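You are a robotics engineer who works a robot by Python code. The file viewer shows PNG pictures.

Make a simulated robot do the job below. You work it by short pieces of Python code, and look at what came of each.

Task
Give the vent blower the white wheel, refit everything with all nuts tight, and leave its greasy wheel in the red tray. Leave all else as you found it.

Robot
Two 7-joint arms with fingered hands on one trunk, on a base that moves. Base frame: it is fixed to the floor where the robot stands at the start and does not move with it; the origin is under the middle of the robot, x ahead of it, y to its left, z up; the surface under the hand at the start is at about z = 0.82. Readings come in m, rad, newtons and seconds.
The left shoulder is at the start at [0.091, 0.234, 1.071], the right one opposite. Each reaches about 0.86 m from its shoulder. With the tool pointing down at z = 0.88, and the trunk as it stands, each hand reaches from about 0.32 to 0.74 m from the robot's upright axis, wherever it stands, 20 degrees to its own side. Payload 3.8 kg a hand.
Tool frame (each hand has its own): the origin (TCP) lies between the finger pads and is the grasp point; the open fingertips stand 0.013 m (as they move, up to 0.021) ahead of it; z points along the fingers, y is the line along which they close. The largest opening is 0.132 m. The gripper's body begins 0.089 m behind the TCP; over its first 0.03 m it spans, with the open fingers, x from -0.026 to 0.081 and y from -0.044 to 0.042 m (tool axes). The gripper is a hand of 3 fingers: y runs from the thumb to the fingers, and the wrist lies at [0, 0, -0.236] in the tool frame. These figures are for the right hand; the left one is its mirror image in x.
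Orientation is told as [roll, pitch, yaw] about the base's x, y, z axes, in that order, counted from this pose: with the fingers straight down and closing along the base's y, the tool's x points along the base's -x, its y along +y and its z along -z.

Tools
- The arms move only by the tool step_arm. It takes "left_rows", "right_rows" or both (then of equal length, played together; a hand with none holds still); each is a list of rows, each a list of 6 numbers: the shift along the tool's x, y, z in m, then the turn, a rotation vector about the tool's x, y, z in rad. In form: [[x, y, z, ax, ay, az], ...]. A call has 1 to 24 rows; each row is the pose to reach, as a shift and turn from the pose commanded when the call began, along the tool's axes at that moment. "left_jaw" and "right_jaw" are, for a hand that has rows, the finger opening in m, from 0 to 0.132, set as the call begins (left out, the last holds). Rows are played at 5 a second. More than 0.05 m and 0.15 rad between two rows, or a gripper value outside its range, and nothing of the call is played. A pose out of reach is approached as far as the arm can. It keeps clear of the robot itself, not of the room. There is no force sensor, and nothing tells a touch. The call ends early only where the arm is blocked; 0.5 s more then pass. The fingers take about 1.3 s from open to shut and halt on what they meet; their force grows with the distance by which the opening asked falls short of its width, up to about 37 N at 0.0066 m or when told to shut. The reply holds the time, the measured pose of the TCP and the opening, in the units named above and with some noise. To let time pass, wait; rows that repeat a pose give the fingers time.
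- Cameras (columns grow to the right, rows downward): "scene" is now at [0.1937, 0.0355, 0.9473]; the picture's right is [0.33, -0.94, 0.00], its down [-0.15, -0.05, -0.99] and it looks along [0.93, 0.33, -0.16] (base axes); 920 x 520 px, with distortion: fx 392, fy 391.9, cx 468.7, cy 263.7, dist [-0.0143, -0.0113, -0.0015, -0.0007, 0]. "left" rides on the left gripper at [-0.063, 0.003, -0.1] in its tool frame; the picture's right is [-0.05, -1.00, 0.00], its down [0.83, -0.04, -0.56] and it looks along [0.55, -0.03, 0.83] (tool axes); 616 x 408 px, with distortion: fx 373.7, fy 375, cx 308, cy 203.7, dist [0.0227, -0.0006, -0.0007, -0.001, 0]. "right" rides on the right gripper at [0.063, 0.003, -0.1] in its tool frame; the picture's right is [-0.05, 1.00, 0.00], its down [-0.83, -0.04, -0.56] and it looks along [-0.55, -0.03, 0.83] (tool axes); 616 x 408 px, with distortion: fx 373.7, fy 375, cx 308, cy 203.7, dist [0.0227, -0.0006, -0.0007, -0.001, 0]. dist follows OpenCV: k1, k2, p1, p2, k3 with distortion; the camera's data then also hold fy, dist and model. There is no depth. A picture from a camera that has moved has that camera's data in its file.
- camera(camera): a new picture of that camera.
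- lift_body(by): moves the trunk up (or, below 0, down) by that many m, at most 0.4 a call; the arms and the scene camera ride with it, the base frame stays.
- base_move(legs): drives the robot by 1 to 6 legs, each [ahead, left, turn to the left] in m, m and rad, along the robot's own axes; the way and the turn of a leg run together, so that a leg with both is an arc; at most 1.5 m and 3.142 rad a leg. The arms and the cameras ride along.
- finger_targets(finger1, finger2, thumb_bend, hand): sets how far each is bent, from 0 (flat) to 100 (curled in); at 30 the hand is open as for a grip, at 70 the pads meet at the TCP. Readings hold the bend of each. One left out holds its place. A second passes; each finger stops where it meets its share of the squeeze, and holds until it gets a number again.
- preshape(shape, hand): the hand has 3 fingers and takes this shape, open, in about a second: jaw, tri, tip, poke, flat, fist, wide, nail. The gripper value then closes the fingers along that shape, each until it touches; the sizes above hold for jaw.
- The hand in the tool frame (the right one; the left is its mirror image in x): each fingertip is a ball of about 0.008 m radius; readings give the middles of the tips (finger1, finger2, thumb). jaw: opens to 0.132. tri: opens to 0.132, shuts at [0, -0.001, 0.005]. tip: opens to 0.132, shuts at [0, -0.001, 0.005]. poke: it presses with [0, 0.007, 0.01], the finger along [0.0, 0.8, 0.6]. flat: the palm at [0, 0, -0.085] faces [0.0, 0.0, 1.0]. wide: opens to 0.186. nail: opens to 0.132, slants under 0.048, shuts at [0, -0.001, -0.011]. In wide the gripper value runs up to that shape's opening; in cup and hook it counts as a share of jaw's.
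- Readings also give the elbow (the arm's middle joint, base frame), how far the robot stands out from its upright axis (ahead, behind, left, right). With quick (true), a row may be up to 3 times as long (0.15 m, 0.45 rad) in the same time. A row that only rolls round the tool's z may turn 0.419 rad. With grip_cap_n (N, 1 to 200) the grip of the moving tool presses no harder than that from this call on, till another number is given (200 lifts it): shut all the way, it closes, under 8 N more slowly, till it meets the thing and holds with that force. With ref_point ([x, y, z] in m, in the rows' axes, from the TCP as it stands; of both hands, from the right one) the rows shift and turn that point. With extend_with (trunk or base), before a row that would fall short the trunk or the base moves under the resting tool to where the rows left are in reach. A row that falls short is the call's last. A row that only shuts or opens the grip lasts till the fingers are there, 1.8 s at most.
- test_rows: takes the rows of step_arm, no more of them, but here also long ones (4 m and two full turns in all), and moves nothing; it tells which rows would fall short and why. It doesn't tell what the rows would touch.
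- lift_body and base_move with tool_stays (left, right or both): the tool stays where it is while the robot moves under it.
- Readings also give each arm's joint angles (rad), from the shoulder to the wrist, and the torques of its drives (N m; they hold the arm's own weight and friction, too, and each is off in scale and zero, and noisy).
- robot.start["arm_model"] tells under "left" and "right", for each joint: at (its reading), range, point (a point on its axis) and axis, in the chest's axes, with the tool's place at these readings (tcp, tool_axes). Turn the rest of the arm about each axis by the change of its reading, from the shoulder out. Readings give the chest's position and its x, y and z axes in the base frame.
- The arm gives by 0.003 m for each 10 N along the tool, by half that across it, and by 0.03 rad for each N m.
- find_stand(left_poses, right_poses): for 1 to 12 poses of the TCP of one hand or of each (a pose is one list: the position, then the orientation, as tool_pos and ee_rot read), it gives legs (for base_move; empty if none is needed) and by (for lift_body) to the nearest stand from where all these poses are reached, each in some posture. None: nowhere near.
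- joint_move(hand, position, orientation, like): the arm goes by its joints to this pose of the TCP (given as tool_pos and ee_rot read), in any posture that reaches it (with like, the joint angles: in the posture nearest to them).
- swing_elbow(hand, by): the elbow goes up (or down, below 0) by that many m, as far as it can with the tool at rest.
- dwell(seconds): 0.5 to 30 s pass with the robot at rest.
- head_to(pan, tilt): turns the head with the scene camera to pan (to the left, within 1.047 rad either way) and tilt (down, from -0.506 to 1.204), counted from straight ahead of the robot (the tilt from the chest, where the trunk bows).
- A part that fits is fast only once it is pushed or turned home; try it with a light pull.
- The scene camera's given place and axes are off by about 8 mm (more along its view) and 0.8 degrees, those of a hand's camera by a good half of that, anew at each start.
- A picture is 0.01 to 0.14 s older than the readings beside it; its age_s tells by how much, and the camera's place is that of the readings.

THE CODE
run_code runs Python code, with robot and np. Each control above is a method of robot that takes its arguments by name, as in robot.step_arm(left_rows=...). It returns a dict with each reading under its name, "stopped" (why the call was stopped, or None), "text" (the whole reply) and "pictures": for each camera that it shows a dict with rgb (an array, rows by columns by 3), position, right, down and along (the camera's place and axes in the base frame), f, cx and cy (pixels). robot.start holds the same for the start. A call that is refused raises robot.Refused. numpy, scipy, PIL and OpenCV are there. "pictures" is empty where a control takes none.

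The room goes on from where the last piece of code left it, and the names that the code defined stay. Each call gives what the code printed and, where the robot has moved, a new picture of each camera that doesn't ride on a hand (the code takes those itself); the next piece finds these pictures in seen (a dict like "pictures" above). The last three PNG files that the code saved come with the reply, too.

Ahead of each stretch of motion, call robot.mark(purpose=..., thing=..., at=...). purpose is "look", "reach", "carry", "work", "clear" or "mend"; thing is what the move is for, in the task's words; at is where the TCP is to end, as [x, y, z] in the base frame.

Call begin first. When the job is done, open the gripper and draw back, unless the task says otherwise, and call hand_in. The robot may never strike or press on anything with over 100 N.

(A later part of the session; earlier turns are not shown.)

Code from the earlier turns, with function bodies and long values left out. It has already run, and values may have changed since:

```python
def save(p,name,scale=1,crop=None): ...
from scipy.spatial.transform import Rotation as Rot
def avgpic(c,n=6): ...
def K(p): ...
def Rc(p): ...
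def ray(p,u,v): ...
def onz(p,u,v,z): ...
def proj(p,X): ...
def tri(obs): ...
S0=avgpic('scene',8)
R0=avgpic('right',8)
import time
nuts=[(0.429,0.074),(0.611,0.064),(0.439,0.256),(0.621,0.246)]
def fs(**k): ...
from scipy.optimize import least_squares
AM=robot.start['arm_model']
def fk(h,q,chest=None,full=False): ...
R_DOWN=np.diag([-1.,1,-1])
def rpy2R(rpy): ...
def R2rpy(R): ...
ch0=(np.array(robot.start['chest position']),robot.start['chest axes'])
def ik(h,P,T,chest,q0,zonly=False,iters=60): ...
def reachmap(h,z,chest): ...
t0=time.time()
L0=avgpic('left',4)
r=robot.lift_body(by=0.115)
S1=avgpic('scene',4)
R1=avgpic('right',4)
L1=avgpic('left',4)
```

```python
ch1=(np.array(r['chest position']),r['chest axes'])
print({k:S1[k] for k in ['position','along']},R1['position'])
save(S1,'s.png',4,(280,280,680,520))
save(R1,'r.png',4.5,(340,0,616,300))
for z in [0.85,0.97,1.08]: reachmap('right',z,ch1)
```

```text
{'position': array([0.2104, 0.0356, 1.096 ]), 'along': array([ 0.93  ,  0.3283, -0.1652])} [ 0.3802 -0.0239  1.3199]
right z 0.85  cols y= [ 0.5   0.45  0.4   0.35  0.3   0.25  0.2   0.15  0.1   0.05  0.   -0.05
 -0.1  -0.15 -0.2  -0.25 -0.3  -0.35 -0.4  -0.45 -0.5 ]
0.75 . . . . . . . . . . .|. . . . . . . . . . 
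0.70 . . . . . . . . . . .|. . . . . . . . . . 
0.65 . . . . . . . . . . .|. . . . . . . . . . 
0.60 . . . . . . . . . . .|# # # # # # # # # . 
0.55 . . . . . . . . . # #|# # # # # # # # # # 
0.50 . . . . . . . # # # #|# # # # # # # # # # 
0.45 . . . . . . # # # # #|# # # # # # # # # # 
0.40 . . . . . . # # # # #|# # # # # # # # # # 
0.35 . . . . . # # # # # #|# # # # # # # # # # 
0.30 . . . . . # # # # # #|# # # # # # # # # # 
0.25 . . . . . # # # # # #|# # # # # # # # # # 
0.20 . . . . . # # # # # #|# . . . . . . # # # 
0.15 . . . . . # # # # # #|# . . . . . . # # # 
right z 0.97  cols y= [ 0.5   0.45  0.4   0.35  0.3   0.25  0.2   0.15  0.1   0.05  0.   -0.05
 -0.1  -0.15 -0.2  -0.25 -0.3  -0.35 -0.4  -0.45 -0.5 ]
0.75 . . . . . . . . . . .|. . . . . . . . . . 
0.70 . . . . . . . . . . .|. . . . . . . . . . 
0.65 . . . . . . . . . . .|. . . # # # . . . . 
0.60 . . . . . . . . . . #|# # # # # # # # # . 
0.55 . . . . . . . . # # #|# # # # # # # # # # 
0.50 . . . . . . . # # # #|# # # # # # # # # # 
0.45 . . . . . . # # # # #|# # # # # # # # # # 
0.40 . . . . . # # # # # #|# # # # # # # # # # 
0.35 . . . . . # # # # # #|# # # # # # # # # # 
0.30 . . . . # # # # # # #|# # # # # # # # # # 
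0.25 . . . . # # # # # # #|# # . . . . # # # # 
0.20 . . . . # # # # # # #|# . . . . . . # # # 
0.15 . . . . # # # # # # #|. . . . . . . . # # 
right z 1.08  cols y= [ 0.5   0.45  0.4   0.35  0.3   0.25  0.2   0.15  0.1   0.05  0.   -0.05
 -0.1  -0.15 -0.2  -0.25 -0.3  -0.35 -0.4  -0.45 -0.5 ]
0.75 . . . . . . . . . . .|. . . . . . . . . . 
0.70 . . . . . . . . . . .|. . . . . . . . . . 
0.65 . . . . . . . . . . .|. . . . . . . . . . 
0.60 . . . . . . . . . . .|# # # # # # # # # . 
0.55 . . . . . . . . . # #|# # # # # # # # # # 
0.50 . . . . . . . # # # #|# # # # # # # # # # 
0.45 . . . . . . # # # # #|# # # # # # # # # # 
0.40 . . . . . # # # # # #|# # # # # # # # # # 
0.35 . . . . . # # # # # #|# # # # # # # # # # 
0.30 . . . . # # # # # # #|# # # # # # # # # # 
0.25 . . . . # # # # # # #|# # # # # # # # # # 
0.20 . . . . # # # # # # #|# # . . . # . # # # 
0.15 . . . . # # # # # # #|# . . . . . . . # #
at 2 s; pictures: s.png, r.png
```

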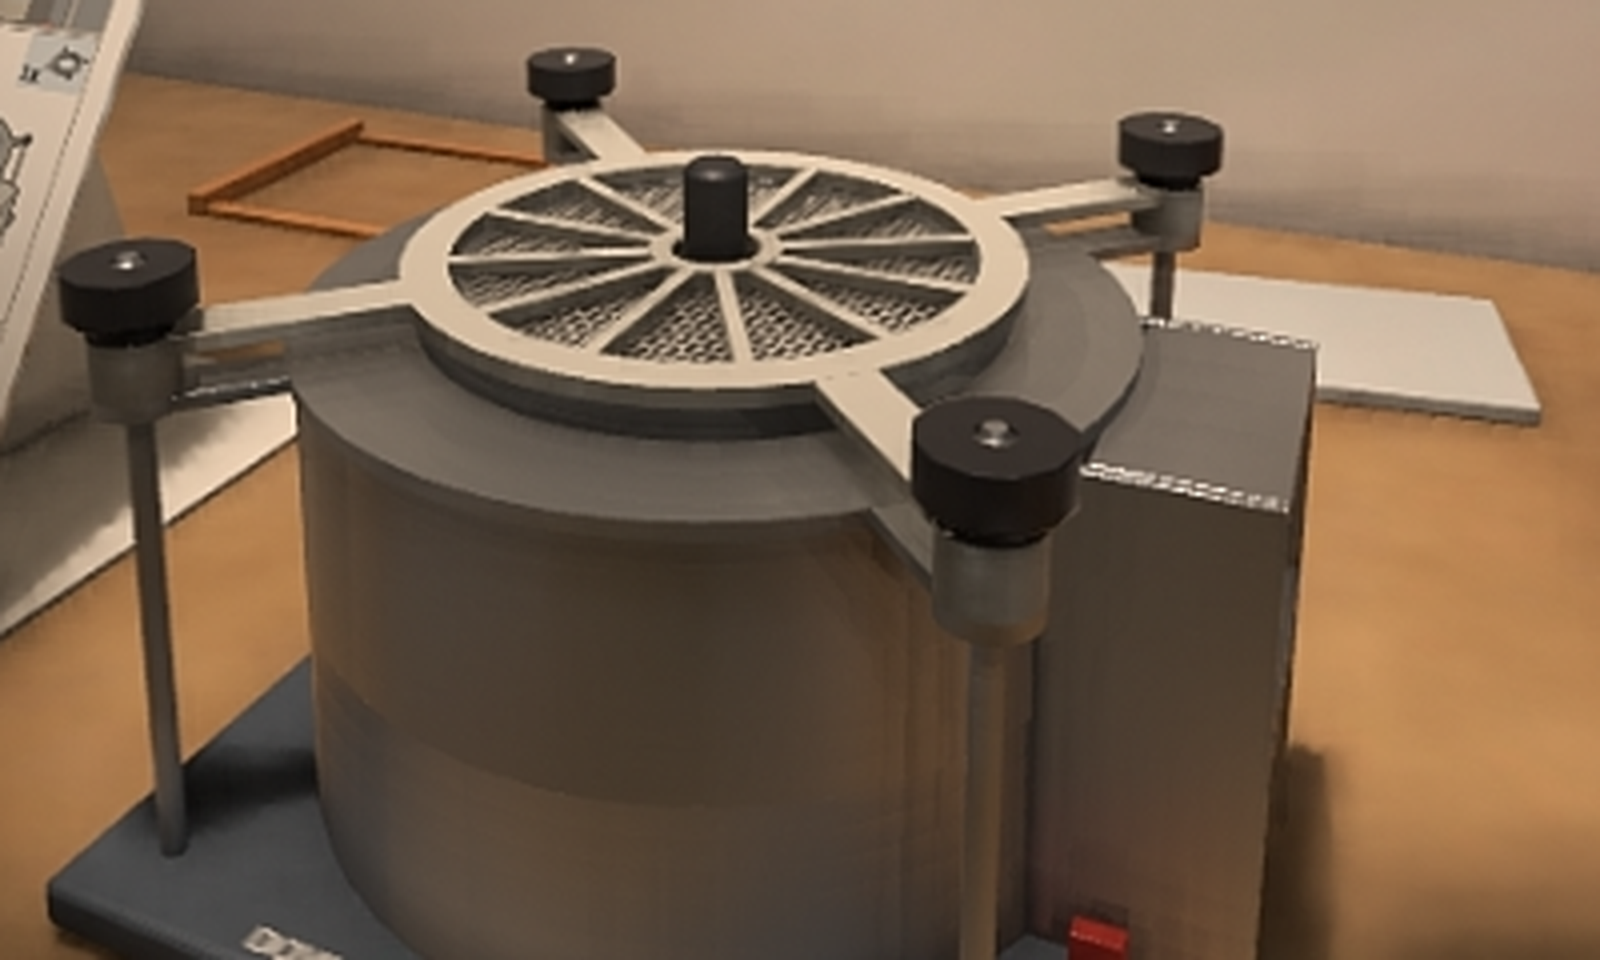

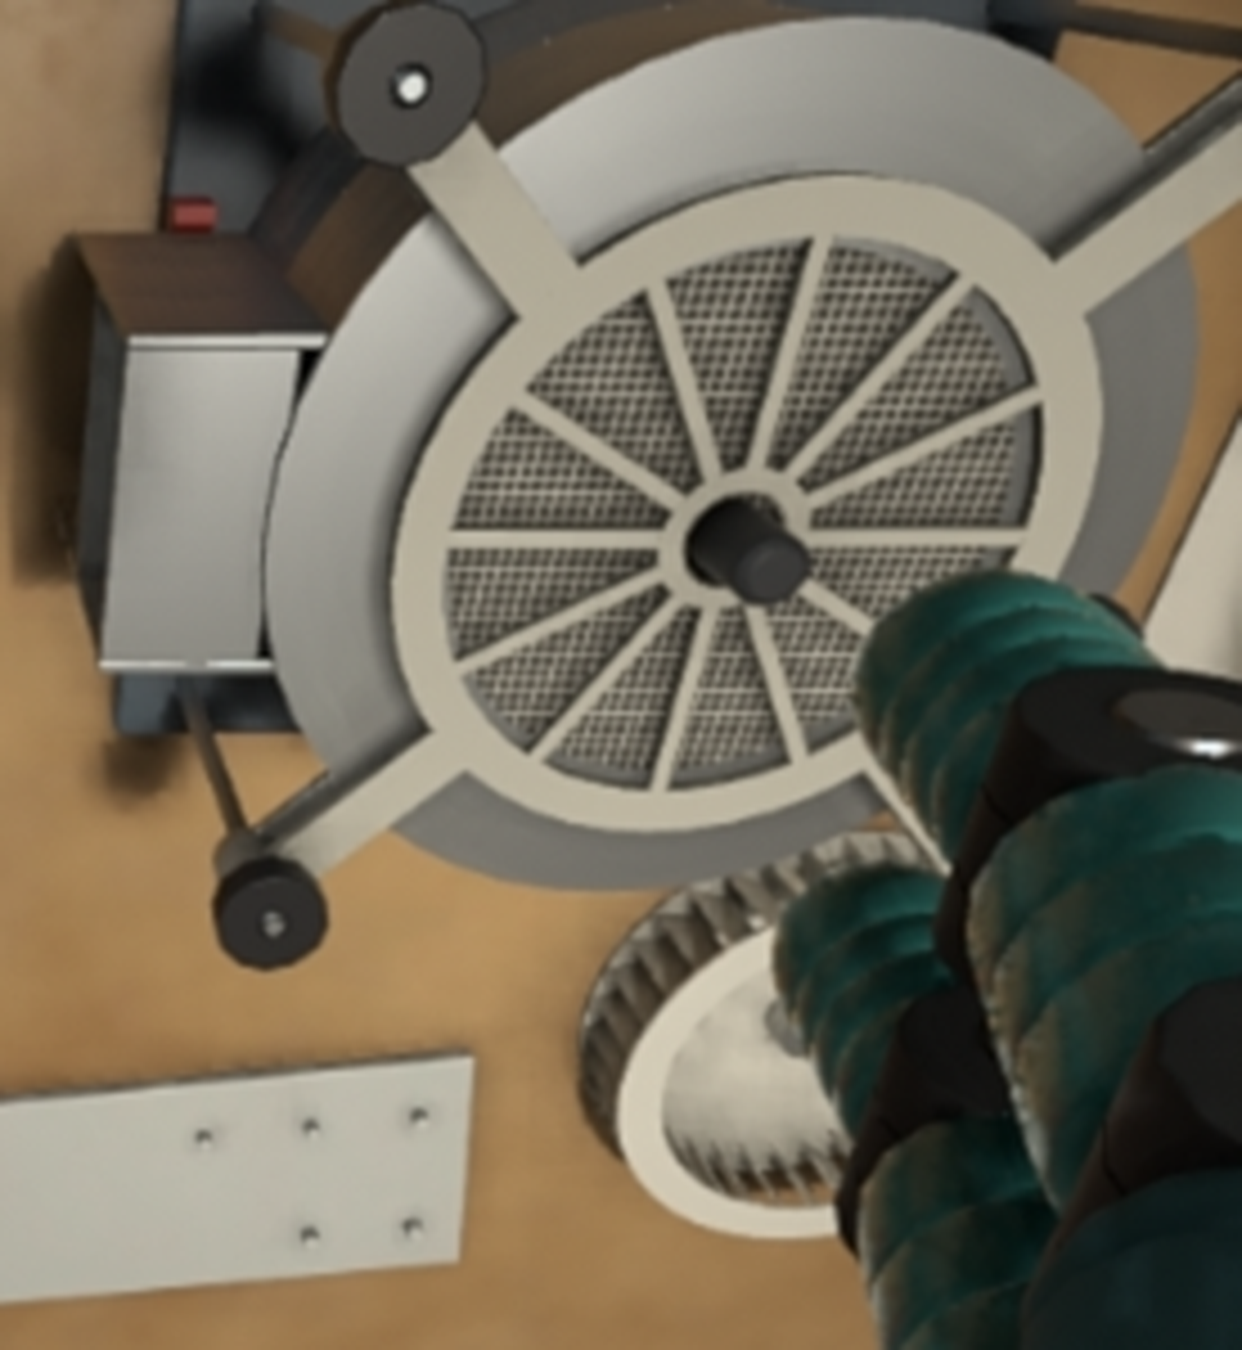

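```python
s=lambda u,v:(S1,280+u/4-0.375,280+v/4-0.375)
rr=lambda u,v:(R1,340+u/4.5-0.39,v/4.5-0.39)
s0=lambda u,v:(S0,280+u/3.5-0.36,130+v/3.5-0.36)
np.set_printoptions(precision=4,suppress=True,linewidth=160)
print('NR',tri([s(994,431),rr(411,86),(R0,481.5,48),s0(912,76)]))
print('FR',tri([s(1170,126),rr(273,924),(R0,425.5,277.5),s0(1053,139)]))
print('NL',tri([s(127,260),s0(117,110)]))
print('FL',tri([s(571,59),s0(512,151)]))
print('knob',tri([s(716,166),rr(770,565),s0(645,105)]))
print('arm root',tri([s(817,378),rr(582,265)]),tri([s(883,370),rr(518,316)]))
def circ(P):
    P=np.array(P);A=np.c_[2*P[:,:2],np.ones(len(P))];x=np.linalg.lstsq(A,(P[:,:2]**2).sum(1),rcond=None)[0];r=np.sqrt(x[2]+x[0]**2+x[1]**2)
    return x[:2],r,np.linalg.norm(P[:,:2]-x[:2],axis=1)-r
print('guard out',circ([onz(*rr(u,v),0.960) for u,v in [(393,600),(660,830),(1102,430),(840,174),(460,395)]]))
print('guard in',circ([onz(*rr(u,v),0.960) for u,v in [(445,590),(660,790),(1042,430),(820,235),(520,395)]]))
print('guard hole',circ([onz(*rr(u,v),0.960) for u,v in [(685,550),(745,493),(785,530),(715,583)]]))
print('ring out',circ([onz(*rr(u,v),0.949) for u,v in [(265,560),(610,890),(1197,330),(880,18),(340,320)]]))
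for z in [0.87,0.88,0.89,0.9]: print('wheel top',z,circ([onz(*rr(u,v),z) for u,v in [(618,1110),(780,1238),(770,928),(660,1205),(655,1010)]]))
print('wheel bot',circ([onz(*rr(u,v),0.835) for u,v in [(581,1060),(610,970),(700,885),(860,830),(605,1145)]]))
print('pins',[tri([rr(u,v),(R0,280+a/5-.4,220+b/5-.4)]) for u,v,a,b in [(204,1137,587,412),(418,1115,867,388),(310,1235,719,527)]])
print('mat',tri([s(1541,410),(R1,302.5,247.7),(R0,300.3,298.3)]))
print('tray',tri([(S1,696,359),(R1,276,285),(R0,270,339)]))
print('orange',tri([s(192,212),s0(170,455)]))
print('sheet top corner',tri([(S1,341,204),(S0,343,86)]),tri([(S1,259,452),(S0,259,316)]))
print('base corner',tri([s(50,915),s0(42,755)]))
```

```text
NR (array([0.4302, 0.0747, 0.9779]), [0.004813327456884865, 0.00019829174837413847, 0.002809526181081041, 0.0033423815623863807])
FR (array([0.6121, 0.0643, 0.9783]), [0.003043182286725387, 0.0008940667101245782, 0.002295921734149911, 0.0017751417840596653])
NL (array([0.456 , 0.2599, 0.977 ]), [0.00017815287802003596, 0.00017815287802024898])
FL (array([0.6366, 0.2469, 0.9784]), [2.920633534888951e-05, 2.9206335348935634e-05])
knob (array([0.5262, 0.1581, 0.984 ]), [0.0031424256439561895, 0.0023328303099025938, 0.0028829722084031777])
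arm root (array([0.4652, 0.1143, 0.9703]), [0.00046150934917355284, 0.00046150934917353034]) (array([0.4745, 0.1041, 0.9692]), [0.0001405995911760963, 0.00014059959117608157])
guard out (array([0.5282, 0.1634]), np.float64(0.07447734755599204), array([-0.0001,  0.0001, -0.0001,  0.0001, -0.    ]))
guard in (array([0.5281, 0.1633]), np.float64(0.06302248688729885), array([-0.0003,  0.0003, -0.0003,  0.0003,  0.    ]))
guard hole (array([0.528 , 0.1635]), np.float64(0.010511889500297017), array([ 0.0001, -0.0001,  0.0001, -0.0001]))
ring out (array([0.5273, 0.1618]), np.float64(0.09984133990963039), array([-0.0004,  0.    ,  0.0001, -0.0003,  0.0005]))
wheel top 0.87 (array([0.76  , 0.2909]), np.float64(0.07464974360618465), array([-0.0011,  0.0001, -0.0006,  0.0001,  0.0013]))
wheel top 0.88 (array([0.7516, 0.2839]), np.float64(0.07299049169229367), array([-0.001 ,  0.0001, -0.0005,  0.0001,  0.0013]))
wheel top 0.89 (array([0.7431, 0.2769]), np.float64(0.07133123977839402), array([-0.001 ,  0.0001, -0.0005,  0.0001,  0.0012]))
wheel top 0.9 (array([0.7347, 0.2699]), np.float64(0.06967198786449903), array([-0.001 ,  0.0001, -0.0005,  0.0001,  0.0012]))
wheel bot (array([0.7655, 0.2993]), np.float64(0.08229019403242778), array([-0.0012,  0.0004,  0.0005, -0.0003,  0.0006]))
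pins [(array([0.8207, 0.0874, 0.8185]), [0.0003837238396395989, 0.00038372383963957264]), (array([0.8123, 0.1687, 0.8204]), [0.00012655678149015685, 0.00012655678149012841]), (array([0.8739, 0.1327, 0.8201]), [0.0005974521517836397, 0.0005974521517837559])]
mat (array([ 0.7817, -0.0551,  0.8416]), [0.0014516636433652827, 0.0008832656778815477, 0.002168545959090633])
tray (array([ 0.8524, -0.1055,  0.8543]), [0.0009799261596518582, 0.000837512035133283, 0.0016971415912192982])
orange (array([0.8307, 0.5584, 0.827 ]), [0.0003241829167860395, 0.00032418291678607556])
sheet top corner (array([0.6365, 0.3606, 1.0885]), [0.0002354682932148708, 0.00023546829321504045]) (array([0.4929, 0.3751, 0.8259]), [0.00038651501365730606, 0.00038651501365736054])
base corner (array([0.4452, 0.286 , 0.8227]), [8.421616976042473e-05, 8.421616976052867e-05])
at 2 s; pictures: none, as the robot has not moved
```

```python
print('wall',onz(L1,137,20,0),onz(L1,187,400,0))
print('knee',tri([(L0,402,122),(L1,397,116)]))
robot.mark(purpose='reach',thing='vent blower',at=[0.54,0.17,1.22])
r=robot.base_move(legs=[[0.095,0.2,0.0]])
print(r['text'])
robot.mark(purpose='look',thing='vent blower',at=[0.54,0.17,1.22])
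r=robot.head_to(pan=-0.3,tilt=0.5)
S2=avgpic('scene',4);R2=avgpic('right',4)
save(R2,'r.png',2)
```

```text
wall [0.2154 0.8407 0.    ] [-1.9746  0.9618  0.    ]
knee (array([-0.294 , -0.2147, -0.6974]), [0.008042545910101524, 0.00804254591010166])
clock: 4.7
left_tool_pos: [0.458, 0.5139, 1.1922]
left_ee_rot: [0.0, -0.001, -0.001]
left_finger_gap: 0.132
left_shape: jaw
left_bend: [30.0, 30.0, 30.0]
left_fingertips: [[-0.0117, 0.0742, 0.0047], [0.0113, 0.0738, 0.0052], [-0.0006, -0.075, 0.0043]]
left_joint angles: [1.632, 1.496, -0.82, 1.874, -1.126, 2.007, -0.665]
left_joint torques: [11.35, 3.31, 7.85, -2.75, -0.04, -0.01, -0.03]
left_elbow: [0.2735, 0.705, 1.2919]
right_tool_pos: [0.5345, 0.1707, 1.2214]
right_ee_rot: [0.0, 0.0, -0.005]
right_finger_gap: 0.132
right_shape: jaw
right_bend: [30.0, 30.0, 30.0]
right_fingertips: [[0.0116, 0.0741, 0.0054], [-0.012, 0.0739, 0.0051], [0.0002, -0.0749, 0.0038]]
right_joint angles: [1.986, 0.63, -0.984, 1.318, 1.843, -2.007, -0.333]
right_joint torques: [16.22, 3.66, 6.37, -1.26, 0.03, 0.15, -0.12]
right_elbow: [0.4214, -0.0737, 1.323]
trunk travel left (down, up): [-0.479, 0.002]
robot x, y, heading: [0.0941, 0.1987, -0.003]
stands out: [0.485, 0.28, 0.576, 0.343]
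chest position: [0.0787, 0.1992, 1.1825]
chest axes: [[0.9913, -0.0033, -0.1316], [0.0032, 1.0, -0.0004], [0.1316, 0.0, 0.9913]]
head pan, tilt: [0.339, 0.164]
at 6 s; pictures: scene, r.png
```

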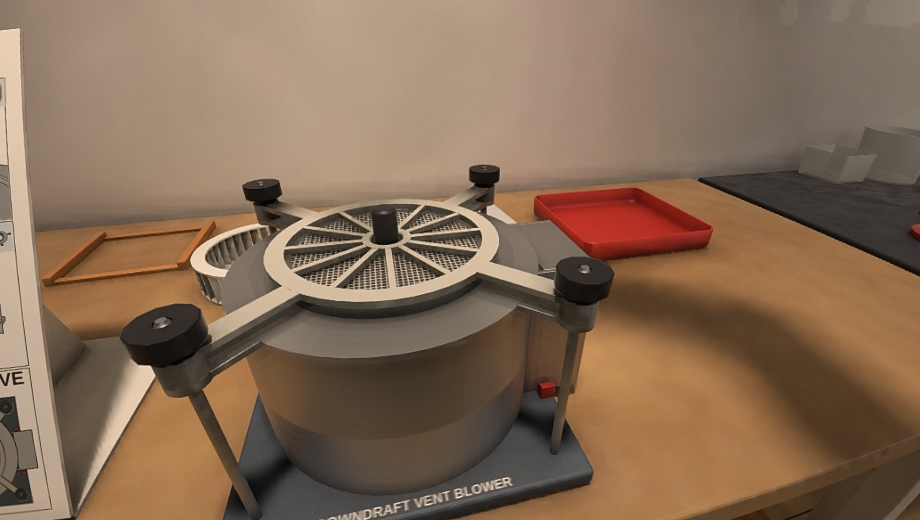

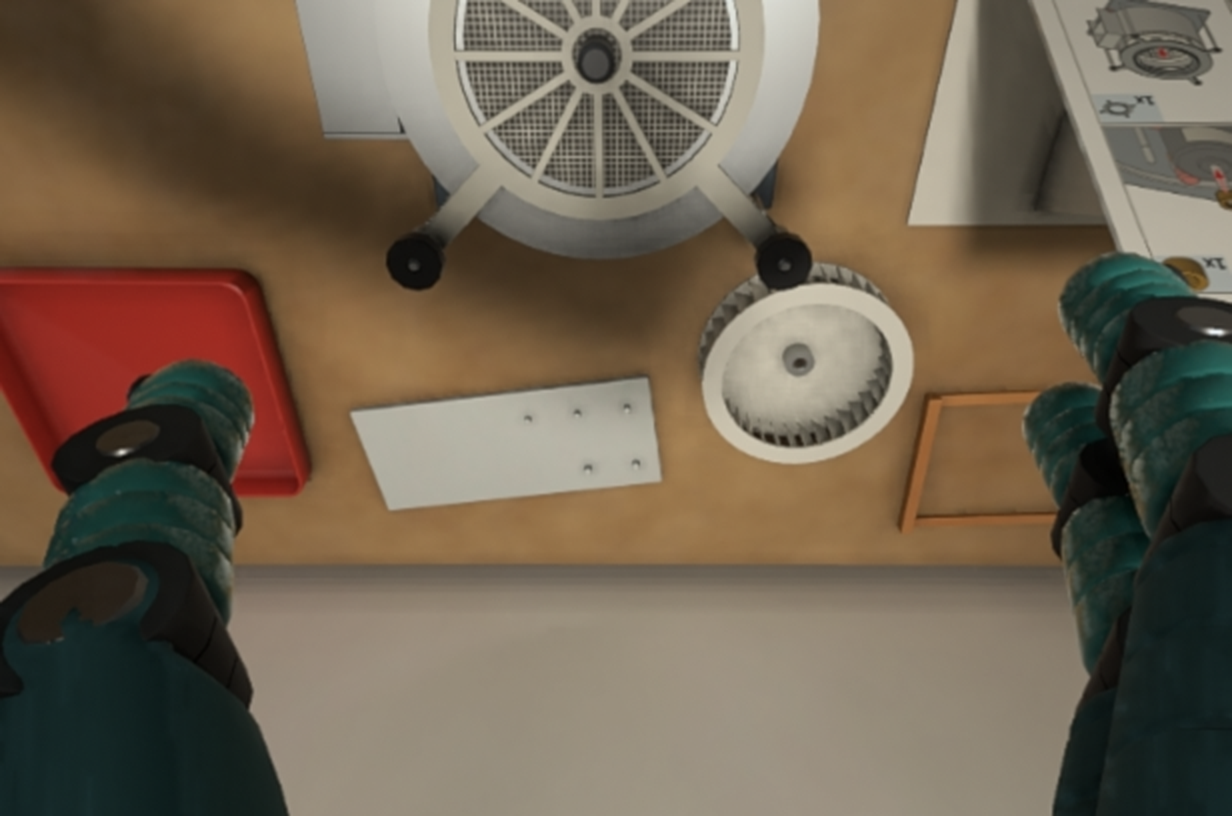

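```python
ST=r
ch2=(np.array(r['chest position']),r['chest axes'])
save(R2,'r.png',8,(335,110,475,245))
save(S2,'s.png',3,(110,150,630,420))
save(R2,'r2.png',5,(180,0,430,160))
print({k:S2[k] for k in ['position','along']},R2['position'])
```

```text
{'position': array([0.3021, 0.1675, 1.061 ]), 'along': array([ 0.8381, -0.2606, -0.4793])} [0.4712 0.1728 1.3221]
at 6 s; pictures: r.png, s.png, r2.png
```

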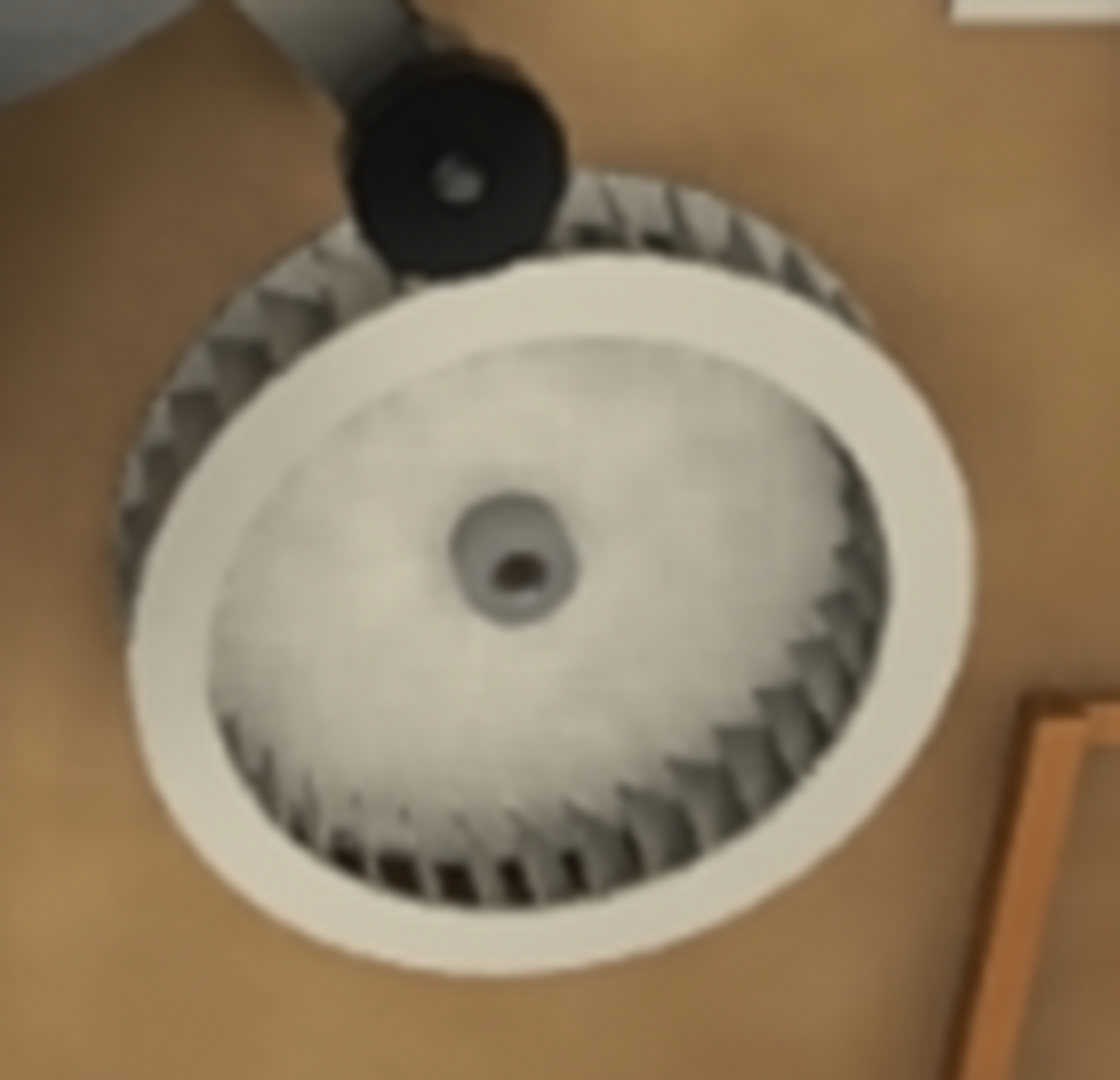

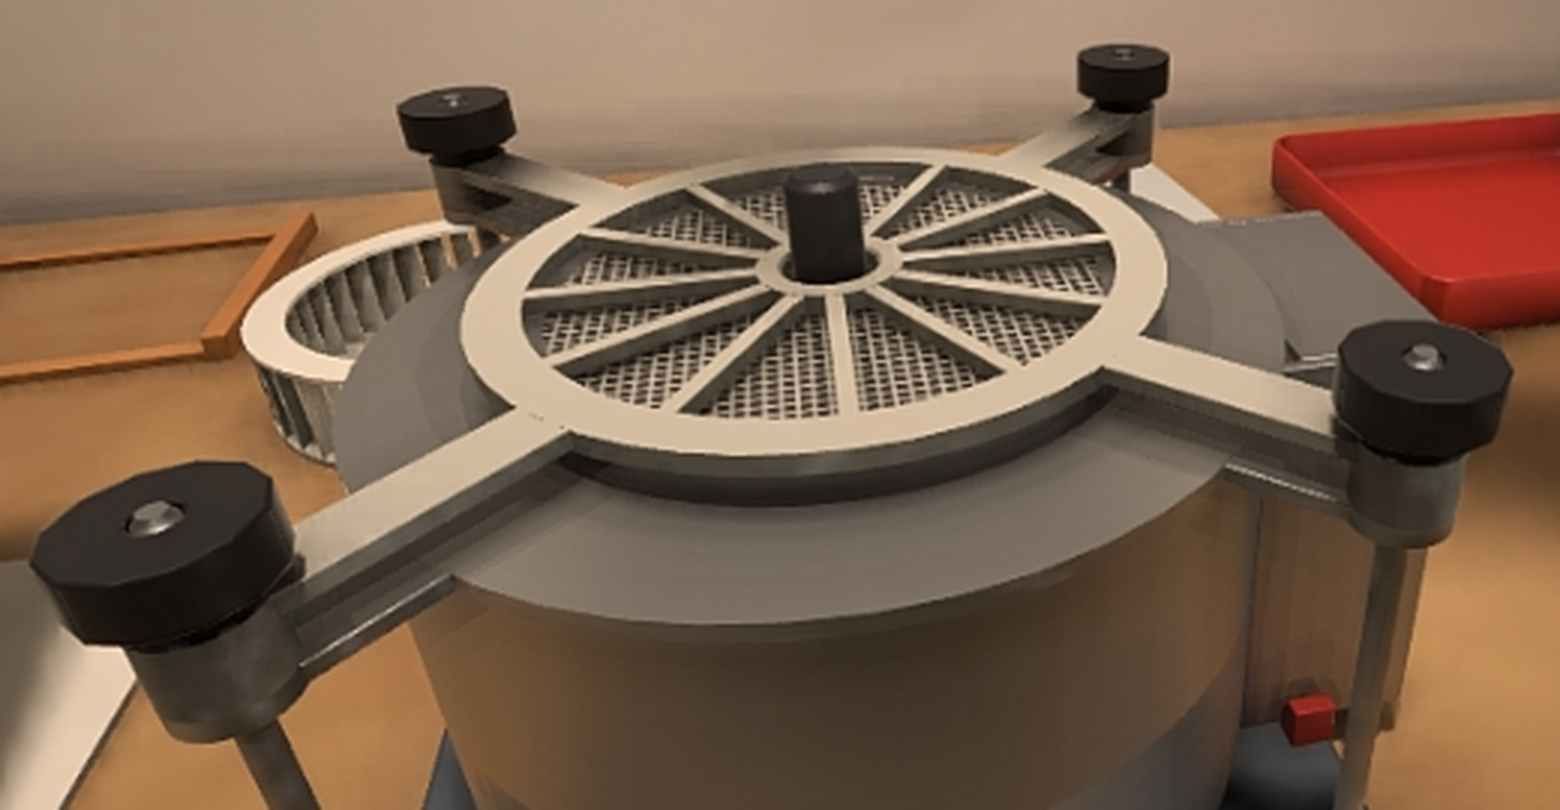

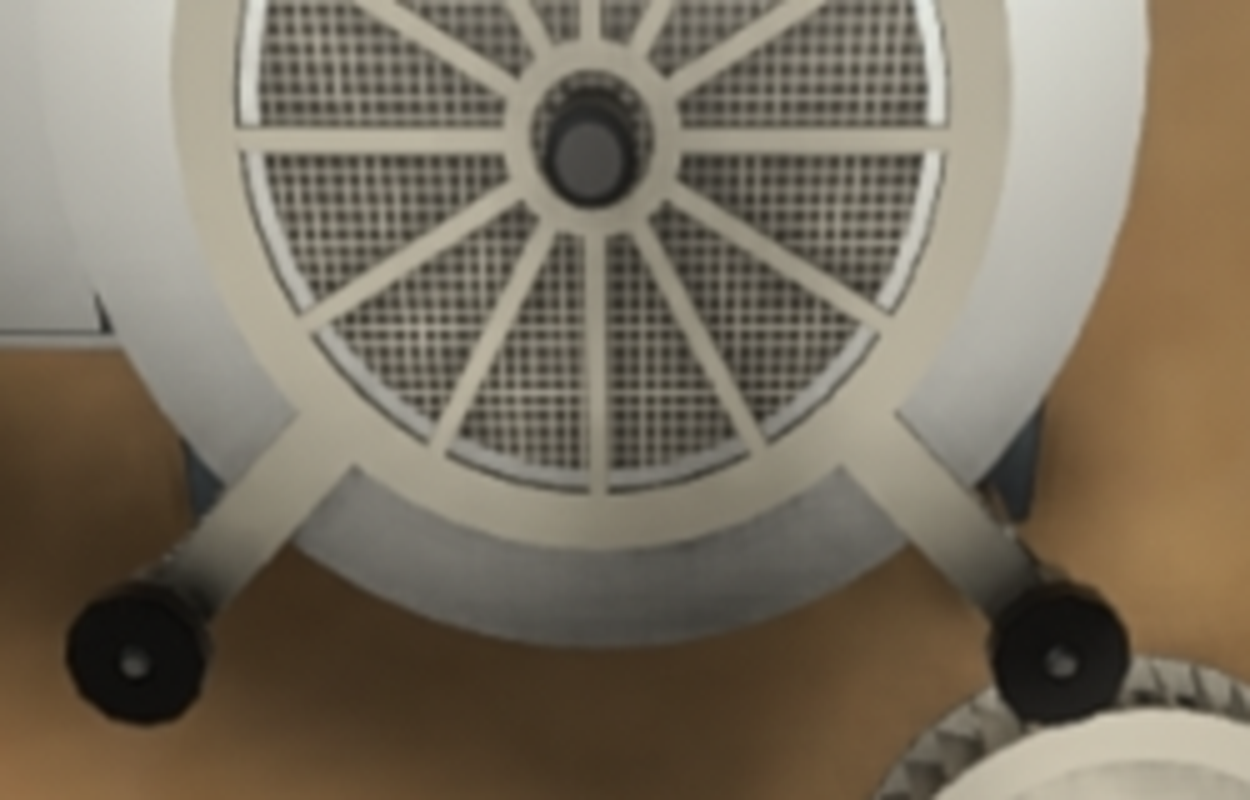

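```python
r=robot.camera(camera='right'); print(r.keys()); print(r['text'])
ps=[robot.camera(camera='right')['pictures']['right'] for _ in range(8)]
print(np.std([p['position'] for p in ps],0),np.std([p['along'] for p in ps],0))
for p,c,st in [(S0,'scene',0),(S1,'scene',0),(S2,'scene',1),(R0,'right',0),(R1,'right',0),(R2,'right',1)]:
    p['cam']=c;p['stand']=st
def cr(p,x0,y0,sc): return lambda u,v:(p,x0+(u+0.5)/sc-0.5,y0+(v+0.5)/sc-0.5)
s2=cr(S2,110,150,3); r2=cr(R2,180,0,5); r0=cr(R0,0,0,2); r0b=cr(R0,280,220,5); r1f=cr(R1,0,0,2); r2f=cr(R2,0,0,2)
OBS={
'NR':[s(994,428),rr(411,86),r0(964,96),s0(912,74),s2(1422,351)],
'FR':[s(1170,123),rr(273,924),r0b(729,291),s0(1053,138),s2(1123,51),r2(134,664)],
'NL':[s(127,257),s0(117,108),s2(152,510)],
'FL':[s(571,57),s0(512,150),s2(452,96),r2(1061,664)],
'knob':[s(716,163),rr(770,568),s0(645,105),s2(822,175),r2(588,160)],
'a1':[s(817,378),rr(582,265),s2(1104,366)],
'a2':[s(883,370),rr(518,316),s2(1140,335)],
'a3':[rr(1054,262),s(411,302),s2(569,428)],
'a4':[rr(1087,316),s(402,282),s2(517,404)],
'a5':[rr(433,730),r2(297,411),s(1003,216)],
'a6':[rr(467,771),r2(353,465),s2(999,157)],
'a7':[rr(863,770),r2(843,465),s2(628,187),s(645,153)],
'pin1':[rr(204,1137),r0b(587,412),r2f(528,418)],
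'pin3':[rr(418,1115),r0b(867,388),r2f(627,408)],
'pin4':[rr(310,1235),r0b(719,527),r2f(588,468)],
'mat1':[s(1541,410),r1f(605,497),r0b(102,392),r2f(350,412)],
'mat2':[s(1492,301),r1f(620,585),r0b(148,616),r2f(389,510)],
'mat3':[rr(459,1262),r0b(910,553),r2f(662,481)],
'mat4':[rr(474,1058),r0b(941,316),r2f(649,379)],
}
CAL={c:np.zeros(6) for c in ['scene','right','left']}
def corr(p,cal=None,so=None):
    cal=CAL[p['cam']] if cal is None else cal
    q=dict(p); R=Rc(p); U,_,Vt=np.linalg.svd(R); R=U@Vt
    pos=p['position']+R@cal[:3]; R=R@Rot.from_rotvec(cal[3:]).as_matrix()
    if so is not None:
        Z=Rot.from_rotvec([0,0,so[2]]).as_matrix(); c=np.array([0.1,0.2,0]); pos=Z@(pos-c)+c+np.r_[so[:2],0]; R=Z@R
    q['position']=pos;q['right'],q['down'],q['along']=R.T; return q
PT={}
def BA(verbose=True,cur=1,ps=0.0003,rs=0.0008):
    names=list(OBS); pics=[]
    for n in names:
        for o in OBS[n]:
            if not any(o[0] is q for q in pics): pics.append(o[0])
    stands=sorted({p['stand'] for p in pics}-{cur})
    cams=['scene','right','left']
    X0=np.array([tri([(corr(o[0]),o[1],o[2]) for o in OBS[n]])[0] for n in names])
    ob=[[] for _ in pics]
    for i,n in enumerate(names):
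        for o in OBS[n]:
            j=[k for k,q in enumerate(pics) if q is o[0]][0]; ob[j].append((i,o[1],o[2]))
    ob=[np.array(o) for o in ob]; ns=len(stands);npi=len(pics)
    def un(x): return x[:18].reshape(3,6),x[18:18+3*ns].reshape(ns,3),x[18+3*ns:18+3*ns+6*npi].reshape(npi,6),x[18+3*ns+6*npi:].reshape(-1,3)
    def f(x,raw=False):
        cal,so,pn,X=un(x); res=[]
        for j,p in enumerate(pics):
            q=corr(p,cal[cams.index(p['cam'])]+pn[j],so[stands.index(p['stand'])] if p['stand'] in stands else None)
            res.append((proj(q,X[ob[j][:,0].astype(int)])-ob[j][:,1:]))
        if raw: return res
        return np.r_[np.concatenate(res).ravel()/0.4,(cal/np.array([[.005]*3+[.009]*3,[.003]*3+[.005]*3,[.003]*3+[.005]*3])).ravel(),(so/np.array([.003,.003,.004])).ravel(),(pn/np.array([ps]*3+[rs]*3)).ravel()]
    x0=np.r_[np.concatenate([CAL[c] for c in cams]),np.zeros(3*ns+6*npi),X0.ravel()]
    sol=least_squares(f,x0,x_scale=0.001,loss='soft_l1',f_scale=2.)
    cal,so,pn,X=un(sol.x); sd=np.sqrt(np.diag(np.linalg.inv(sol.jac.T@sol.jac))); csd,_,_,Xsd=un(sd)
    for i,c in enumerate(cams): CAL[c]=cal[i].copy()
    for i,n in enumerate(names): PT[n]=X[i].copy()
    if verbose:
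        for i,c in enumerate(cams): print(c,cal[i],csd[i])
        print('stand',so)
        for i,n in enumerate(names): print(n,X[i],Xsd[i])
        for j,e in enumerate(f(sol.x,True)):
            print(j,pics[j]['cam'],'rms %.2f'%np.sqrt((e**2).mean()),[(names[int(ob[j][k,0])],e[k].round(1)) for k in range(len(e)) if np.abs(e[k]).max()>1.0])
BA()
```

```text
dict_keys(['stopped', 'text', 'taken', 'pictures'])
taken
[0. 0. 0.] [0. 0. 0.]
scene [ 0.0002  0.0041 -0.0209 -0.0096 -0.0022 -0.0019] [0.0017 0.0025 0.0013 0.003  0.004  0.0025]
right [-0.0013 -0.0014 -0.0003  0.0109 -0.0119 -0.0023] [0.0019 0.0019 0.0022 0.003  0.0033 0.0034]
left [-0.  0.  0. -0.  0.  0.] [0.003 0.003 0.003 0.005 0.005 0.005]
stand [[ 0.      0.0006 -0.001 ]]
NR [0.4246 0.0709 0.9733] [0.0011 0.0018 0.0026]
FR [0.6073 0.0591 0.9733] [0.0016 0.0022 0.0028]
NL [0.4357 0.2538 0.9735] [0.0012 0.0018 0.0027]
FL [0.6181 0.242  0.9735] [0.0016 0.0022 0.0029]
knob [0.521  0.156  0.9779] [0.0013 0.0019 0.0027]
a1 [0.4617 0.113  0.9574] [0.0012 0.0019 0.0027]
a2 [0.4713 0.1022 0.9569] [0.0012 0.0019 0.0027]
a3 [0.4674 0.2067 0.9577] [0.0012 0.0019 0.0027]
a4 [0.4784 0.2161 0.9574] [0.0012 0.0019 0.0027]
a5 [0.5648 0.096  0.9576] [0.0014 0.0021 0.0028]
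a6 [0.5758 0.1053 0.9572] [0.0015 0.0021 0.0028]
a7 [0.5813 0.2001 0.9573] [0.0015 0.0021 0.0028]
pin1 [0.7982 0.0755 0.8276] [0.0027 0.0028 0.0036]
pin3 [0.7934 0.1551 0.8261] [0.0026 0.0028 0.0036]
pin4 [0.851  0.1193 0.827 ] [0.003  0.003  0.0038]
mat1 [ 0.7849 -0.0649  0.8259] [0.0027 0.003  0.0035]
mat2 [ 0.8887 -0.0578  0.8253] [0.0034 0.0033 0.0037]
mat3 [0.8716 0.1809 0.8227] [0.0031 0.0031 0.0038]
mat4 [0.7705 0.1736 0.8217] [0.0024 0.0027 0.0036]
0 scene rms 0.33 []
1 right rms 0.34 []
2 right rms 0.13 []
3 scene rms 0.25 []
4 scene rms 0.23 []
5 right rms 0.16 []
at 6 s; pictures: none, as the robot has not moved
```

```python
print(R2['position'],R2['along'],ps[0]['position'],ps[0]['along'],ST['right_tool_pos'],ST['right_ee_rot'])
rs=[]
for i in range(3):
    r=robot.dwell(seconds=0.5); p=robot.camera(camera='right')['pictures']['right']
    P_,T_=fk('right',r['right_joint angles'],(np.array(r['chest position']),r['chest axes']))
    print(r['right_tool_pos'],r['right_ee_rot'],'fk',P_,R2rpy(T_),'cam',p['position'],p['along'],r['chest position'])
    T=rpy2R(r['right_ee_rot']); print('   cam in tool',T.T@(p['position']-r['right_tool_pos']),T.T@p['along'],T.T@p['right'])
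ST=r
```

```text
[0.4712 0.1728 1.3221] [ 0.5553 -0.0305 -0.8311] [0.4712 0.1728 1.3221] [ 0.5553 -0.0305 -0.8311] [0.5344, 0.1703, 1.2217] [0.0, 0.0, -0.005]
[0.5344, 0.1703, 1.2217] [0.0, 0.0, -0.005] fk [0.5333 0.1696 1.223 ] [ 0.0008 -0.003  -0.006 ] cam [0.4712 0.1728 1.3221] [ 0.5553 -0.0305 -0.8311] [0.0787, 0.1989, 1.1825]
   cam in tool [ 0.0632  0.0022 -0.1004] [-0.5554 -0.0277  0.8311] [-0.052   0.9987 -0.0014]
[0.5344, 0.1703, 1.2217] [0.0, 0.0, -0.005] fk [0.5333 0.1696 1.223 ] [ 0.0008 -0.003  -0.006 ] cam [0.4712 0.1728 1.3222] [ 0.5554 -0.0305 -0.8311] [0.0787, 0.1989, 1.1825]
   cam in tool [ 0.0632  0.0022 -0.1005] [-0.5555 -0.0277  0.8311] [-0.052   0.9987 -0.0014]
[0.5344, 0.1703, 1.2217] [0.0, 0.0, -0.005] fk [0.5333 0.1696 1.223 ] [ 0.0008 -0.003  -0.006 ] cam [0.4712 0.1728 1.3222] [ 0.5554 -0.0305 -0.8311] [0.0787, 0.1989, 1.1825]
   cam in tool [ 0.0632  0.0022 -0.1005] [-0.5555 -0.0277  0.8311] [-0.052   0.9987 -0.0014]
at 8 s; pictures: scene
```

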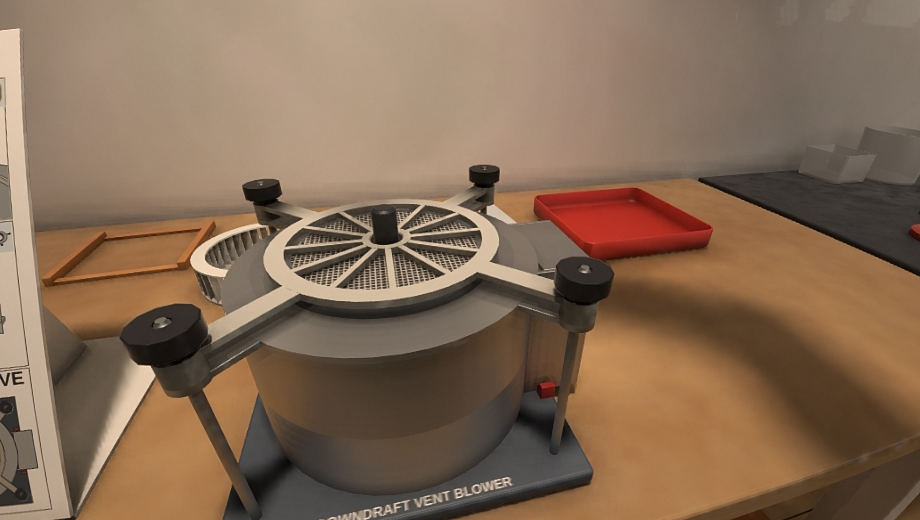

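```python
def Rz(a): return Rot.from_rotvec([0,0,a]).as_matrix()
def yawR(y,tilt=None):
    R=Rz(y)@R_DOWN
    return R if tilt is None else Rot.from_rotvec([tilt[0],tilt[1],0]).as_matrix()@R
# commanded pose as [x,y,z,yaw,tiltx,tilty]
CMD={h:np.r_[ST[h+'_tool_pos'],ST[h+'_ee_rot'][2],0,0] for h in ['left','right']}
def full(h,w):
    w=np.array(w,float); return np.r_[w,CMD[h][len(w):]]
def poseR(w): return yawR(w[3],w[4:6])
def rows_of(c0,ws):
    R0_=poseR(c0); return [[float(v) for v in np.r_[R0_.T@(w[:3]-c0[:3]),Rot.from_matrix(R0_.T@poseR(w)).as_rotvec()]] for w in ws]
def plan(h,wps,v=0.04,w=0.14,rnd=0.4,start=None,endv=None):
    pts=[CMD[h].copy() if start is None else np.array(start,float)]
    for p in wps:
        p=np.array(p,float); pts.append(np.r_[p,pts[-1][len(p):]])
    def dist(a,b): d=b-a; return max(np.linalg.norm(d[:3])/v,np.linalg.norm(d[3:])/w)
    dense=[pts[0]]
    for i in range(1,len(pts)-1):
        a,b,c=pts[i-1:i+2]; la,lc=np.linalg.norm((b-a)[:3])+1e-9,np.linalg.norm((c-b)[:3])+1e-9
        rr_=min(rnd*la,rnd*lc,0.06); p0=b+(a-b)*rr_/la; p2=b+(c-b)*rr_/lc
        for t in np.linspace(0,1,12): dense.append((1-t)**2*p0+2*t*(1-t)*b+t*t*p2)
    dense.append(pts[-1]); dense=np.array(dense)
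    s=np.r_[0,np.cumsum([dist(dense[i],dense[i+1])+1e-9 for i in range(len(dense)-1)])]; L=s[-1]
    if L<1.0: ss=[L]
    else:
        n=1
        while True:
            n+=1; st=np.ones(n)
            st[0]=0.6; st[-1]=0.4
            if n>4: st[-2]=0.75
            if st.sum()>=L: break
        ss=np.cumsum(st)/st.sum()*L
    return [np.array([np.interp(x,s,dense[:,k]) for k in range(6)]) for x in ss]
LOG=[]
def show(r,h):
    print('t %.1f'%r['clock'],h,np.array(r[h+'_tool_pos']),r[h+'_ee_rot'],'err mm',((np.array(r[h+'_tool_pos'])-CMD[h][:3])*1e3).round(1),'rot',Rot.from_matrix(rpy2R(r[h+'_ee_rot'])@poseR(CMD[h]).T).as_rotvec().round(3),'gap',r[h+'_finger_gap'],'q',r[h+'_joint angles'],'tq',r[h+'_joint torques'],'STOP' if r['stopped'] else '',r['stopped'] or '')
def play(h,ws,jaw=None,quiet=False,**kw):
    global ST
    for i in range(0,len(ws),24):
        part=ws[i:i+24]; a={h+'_rows':rows_of(CMD[h],part)}
        if jaw is not None and i==0: a[h+'_jaw']=jaw
        r=robot.step_arm(**a,**kw); ST=r; LOG.append(r); CMD[h]=part[-1].copy()
        if not quiet or r['stopped']: show(r,h)
        extra=[l for l in r['text'].split('\n') if l.split(':')[0] not in r]
        if extra: print('   TEXT',extra)
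        if r['stopped']: raise RuntimeError('stopped')
    return r
def go(h,wps,jaw=None,v=0.04,w=0.14,rnd=0.4,**kw): return play(h,plan(h,wps,v,w,rnd),jaw,**kw)
def test(h,ws,start=None):
    r=robot.test_rows(**{h+'_rows':rows_of(CMD[h],ws)}); print(r['text']); return r
STAND=1
def pic(c,n=3):
    p=avgpic(c,n); p['cam']=c; p['stand']=STAND; p['st']=ST; return p
ws=plan('right',[[0.465,0.11,1.12,-1.5],[0.4246,0.071,1.02,-2.9]])
print(len(ws)); test('right',ws[:24])
```

```text
22
every row is in reach
right fingertips at the last pose, as now bent (base frame): [[0.454, 0.001, 1.015], [0.43, -0.005, 1.015], [0.406, 0.143, 1.016]]
at 8 s; pictures: scene
```

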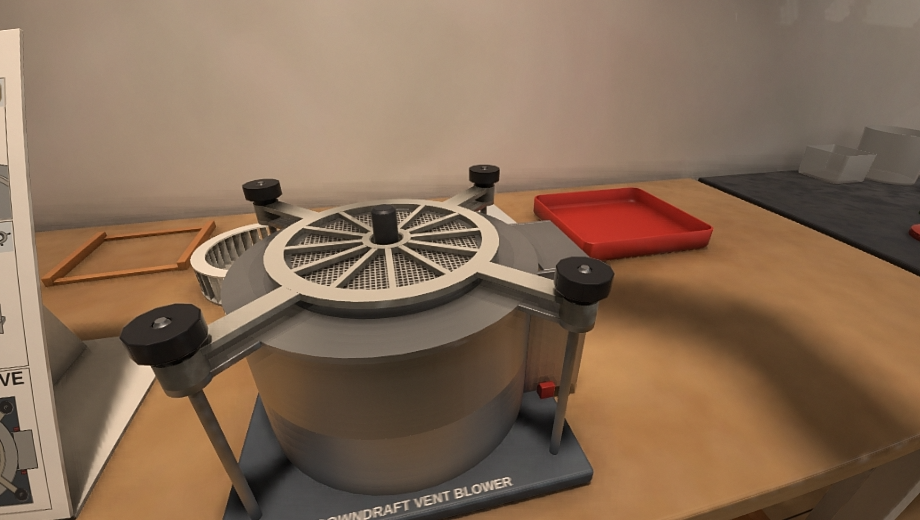

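```python
robot.mark(purpose='reach',thing='near right black nut',at=[0.4246,0.071,0.98])
go('right',[[0.475,0.12,1.13,-1.45]])
R3=pic('right')
go('right',[[0.4246,0.071,1.03,-2.8]],jaw=0.05)
R4=pic('right'); S4=pic('scene')
print(ST['text'])
save(R3,'r.png',2.5);save(R4,'r2.png',2.5)
```

```text
t 10.4 right [0.4752 0.1185 1.1293] [0.001, 0.001, -1.454] err mm [ 0.2 -1.5 -0.7] rot [ 0.001 -0.001 -0.004] gap 0.132 q [2.053, 0.96, -1.368, 1.859, 2.044, -1.587, 1.222] tq [13.93, 2.6, 6.57, -2.76, 0.17, 0.33, -0.04]  
t 12.9 right [0.4251 0.0702 1.0286] [0.0, 0.002, -2.803] err mm [ 0.5 -0.8 -1.4] rot [ 0.001 -0.002 -0.003] gap 0.0498 q [2.035, 1.117, -1.644, 2.225, 1.904, -1.276, 2.658] tq [12.97, 1.52, 6.79, -2.28, 0.09, 0.15, -0.16]  
clock: 12.9
left_tool_pos: [0.4584, 0.5134, 1.1922]
left_ee_rot: [0.0, 0.001, -0.001]
left_finger_gap: 0.132
left_shape: jaw
left_bend: [30.0, 30.0, 30.0]
left_fingertips: [[-0.0117, 0.0742, 0.0047], [0.0113, 0.0738, 0.0052], [-0.0006, -0.075, 0.0043]]
left_joint angles: [1.627, 1.492, -0.826, 1.873, -1.129, 2.005, -0.668]
left_joint torques: [11.78, 3.93, 8.06, -2.47, -0.02, 0.12, 0.04]
left_elbow: [0.2752, 0.7062, 1.2942]
right_tool_pos: [0.4251, 0.0702, 1.0286]
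right_ee_rot: [0.0, 0.002, -2.803]
right_finger_gap: 0.0498
right_shape: jaw
right_bend: [55.0, 55.0, 55.0]
right_fingertips: [[0.0114, 0.0329, 0.0045], [-0.0124, 0.0323, 0.0051], [-0.0006, -0.0326, 0.0047]]
right_joint angles: [2.035, 1.117, -1.644, 2.225, 1.904, -1.276, 2.658]
right_joint torques: [12.97, 1.52, 6.79, -2.28, 0.09, 0.15, -0.16]
right_elbow: [0.3577, -0.213, 1.3408]
right joints allow a turn about the tool's z of: [0.349, -5.76]
trunk travel left (down, up): [-0.479, 0.002]
robot x, y, heading: [0.0942, 0.1988, -0.003]
stands out: [0.449, 0.28, 0.575, 0.48]
chest position: [0.0779, 0.1985, 1.1831]
chest axes: [[0.9921, -0.0033, -0.1255], [0.0033, 1.0, 0.0], [0.1255, -0.0005, 0.9921]]
head pan, tilt: [-0.298, 0.499]
at 13 s; pictures: scene, r.png, r2.png
```

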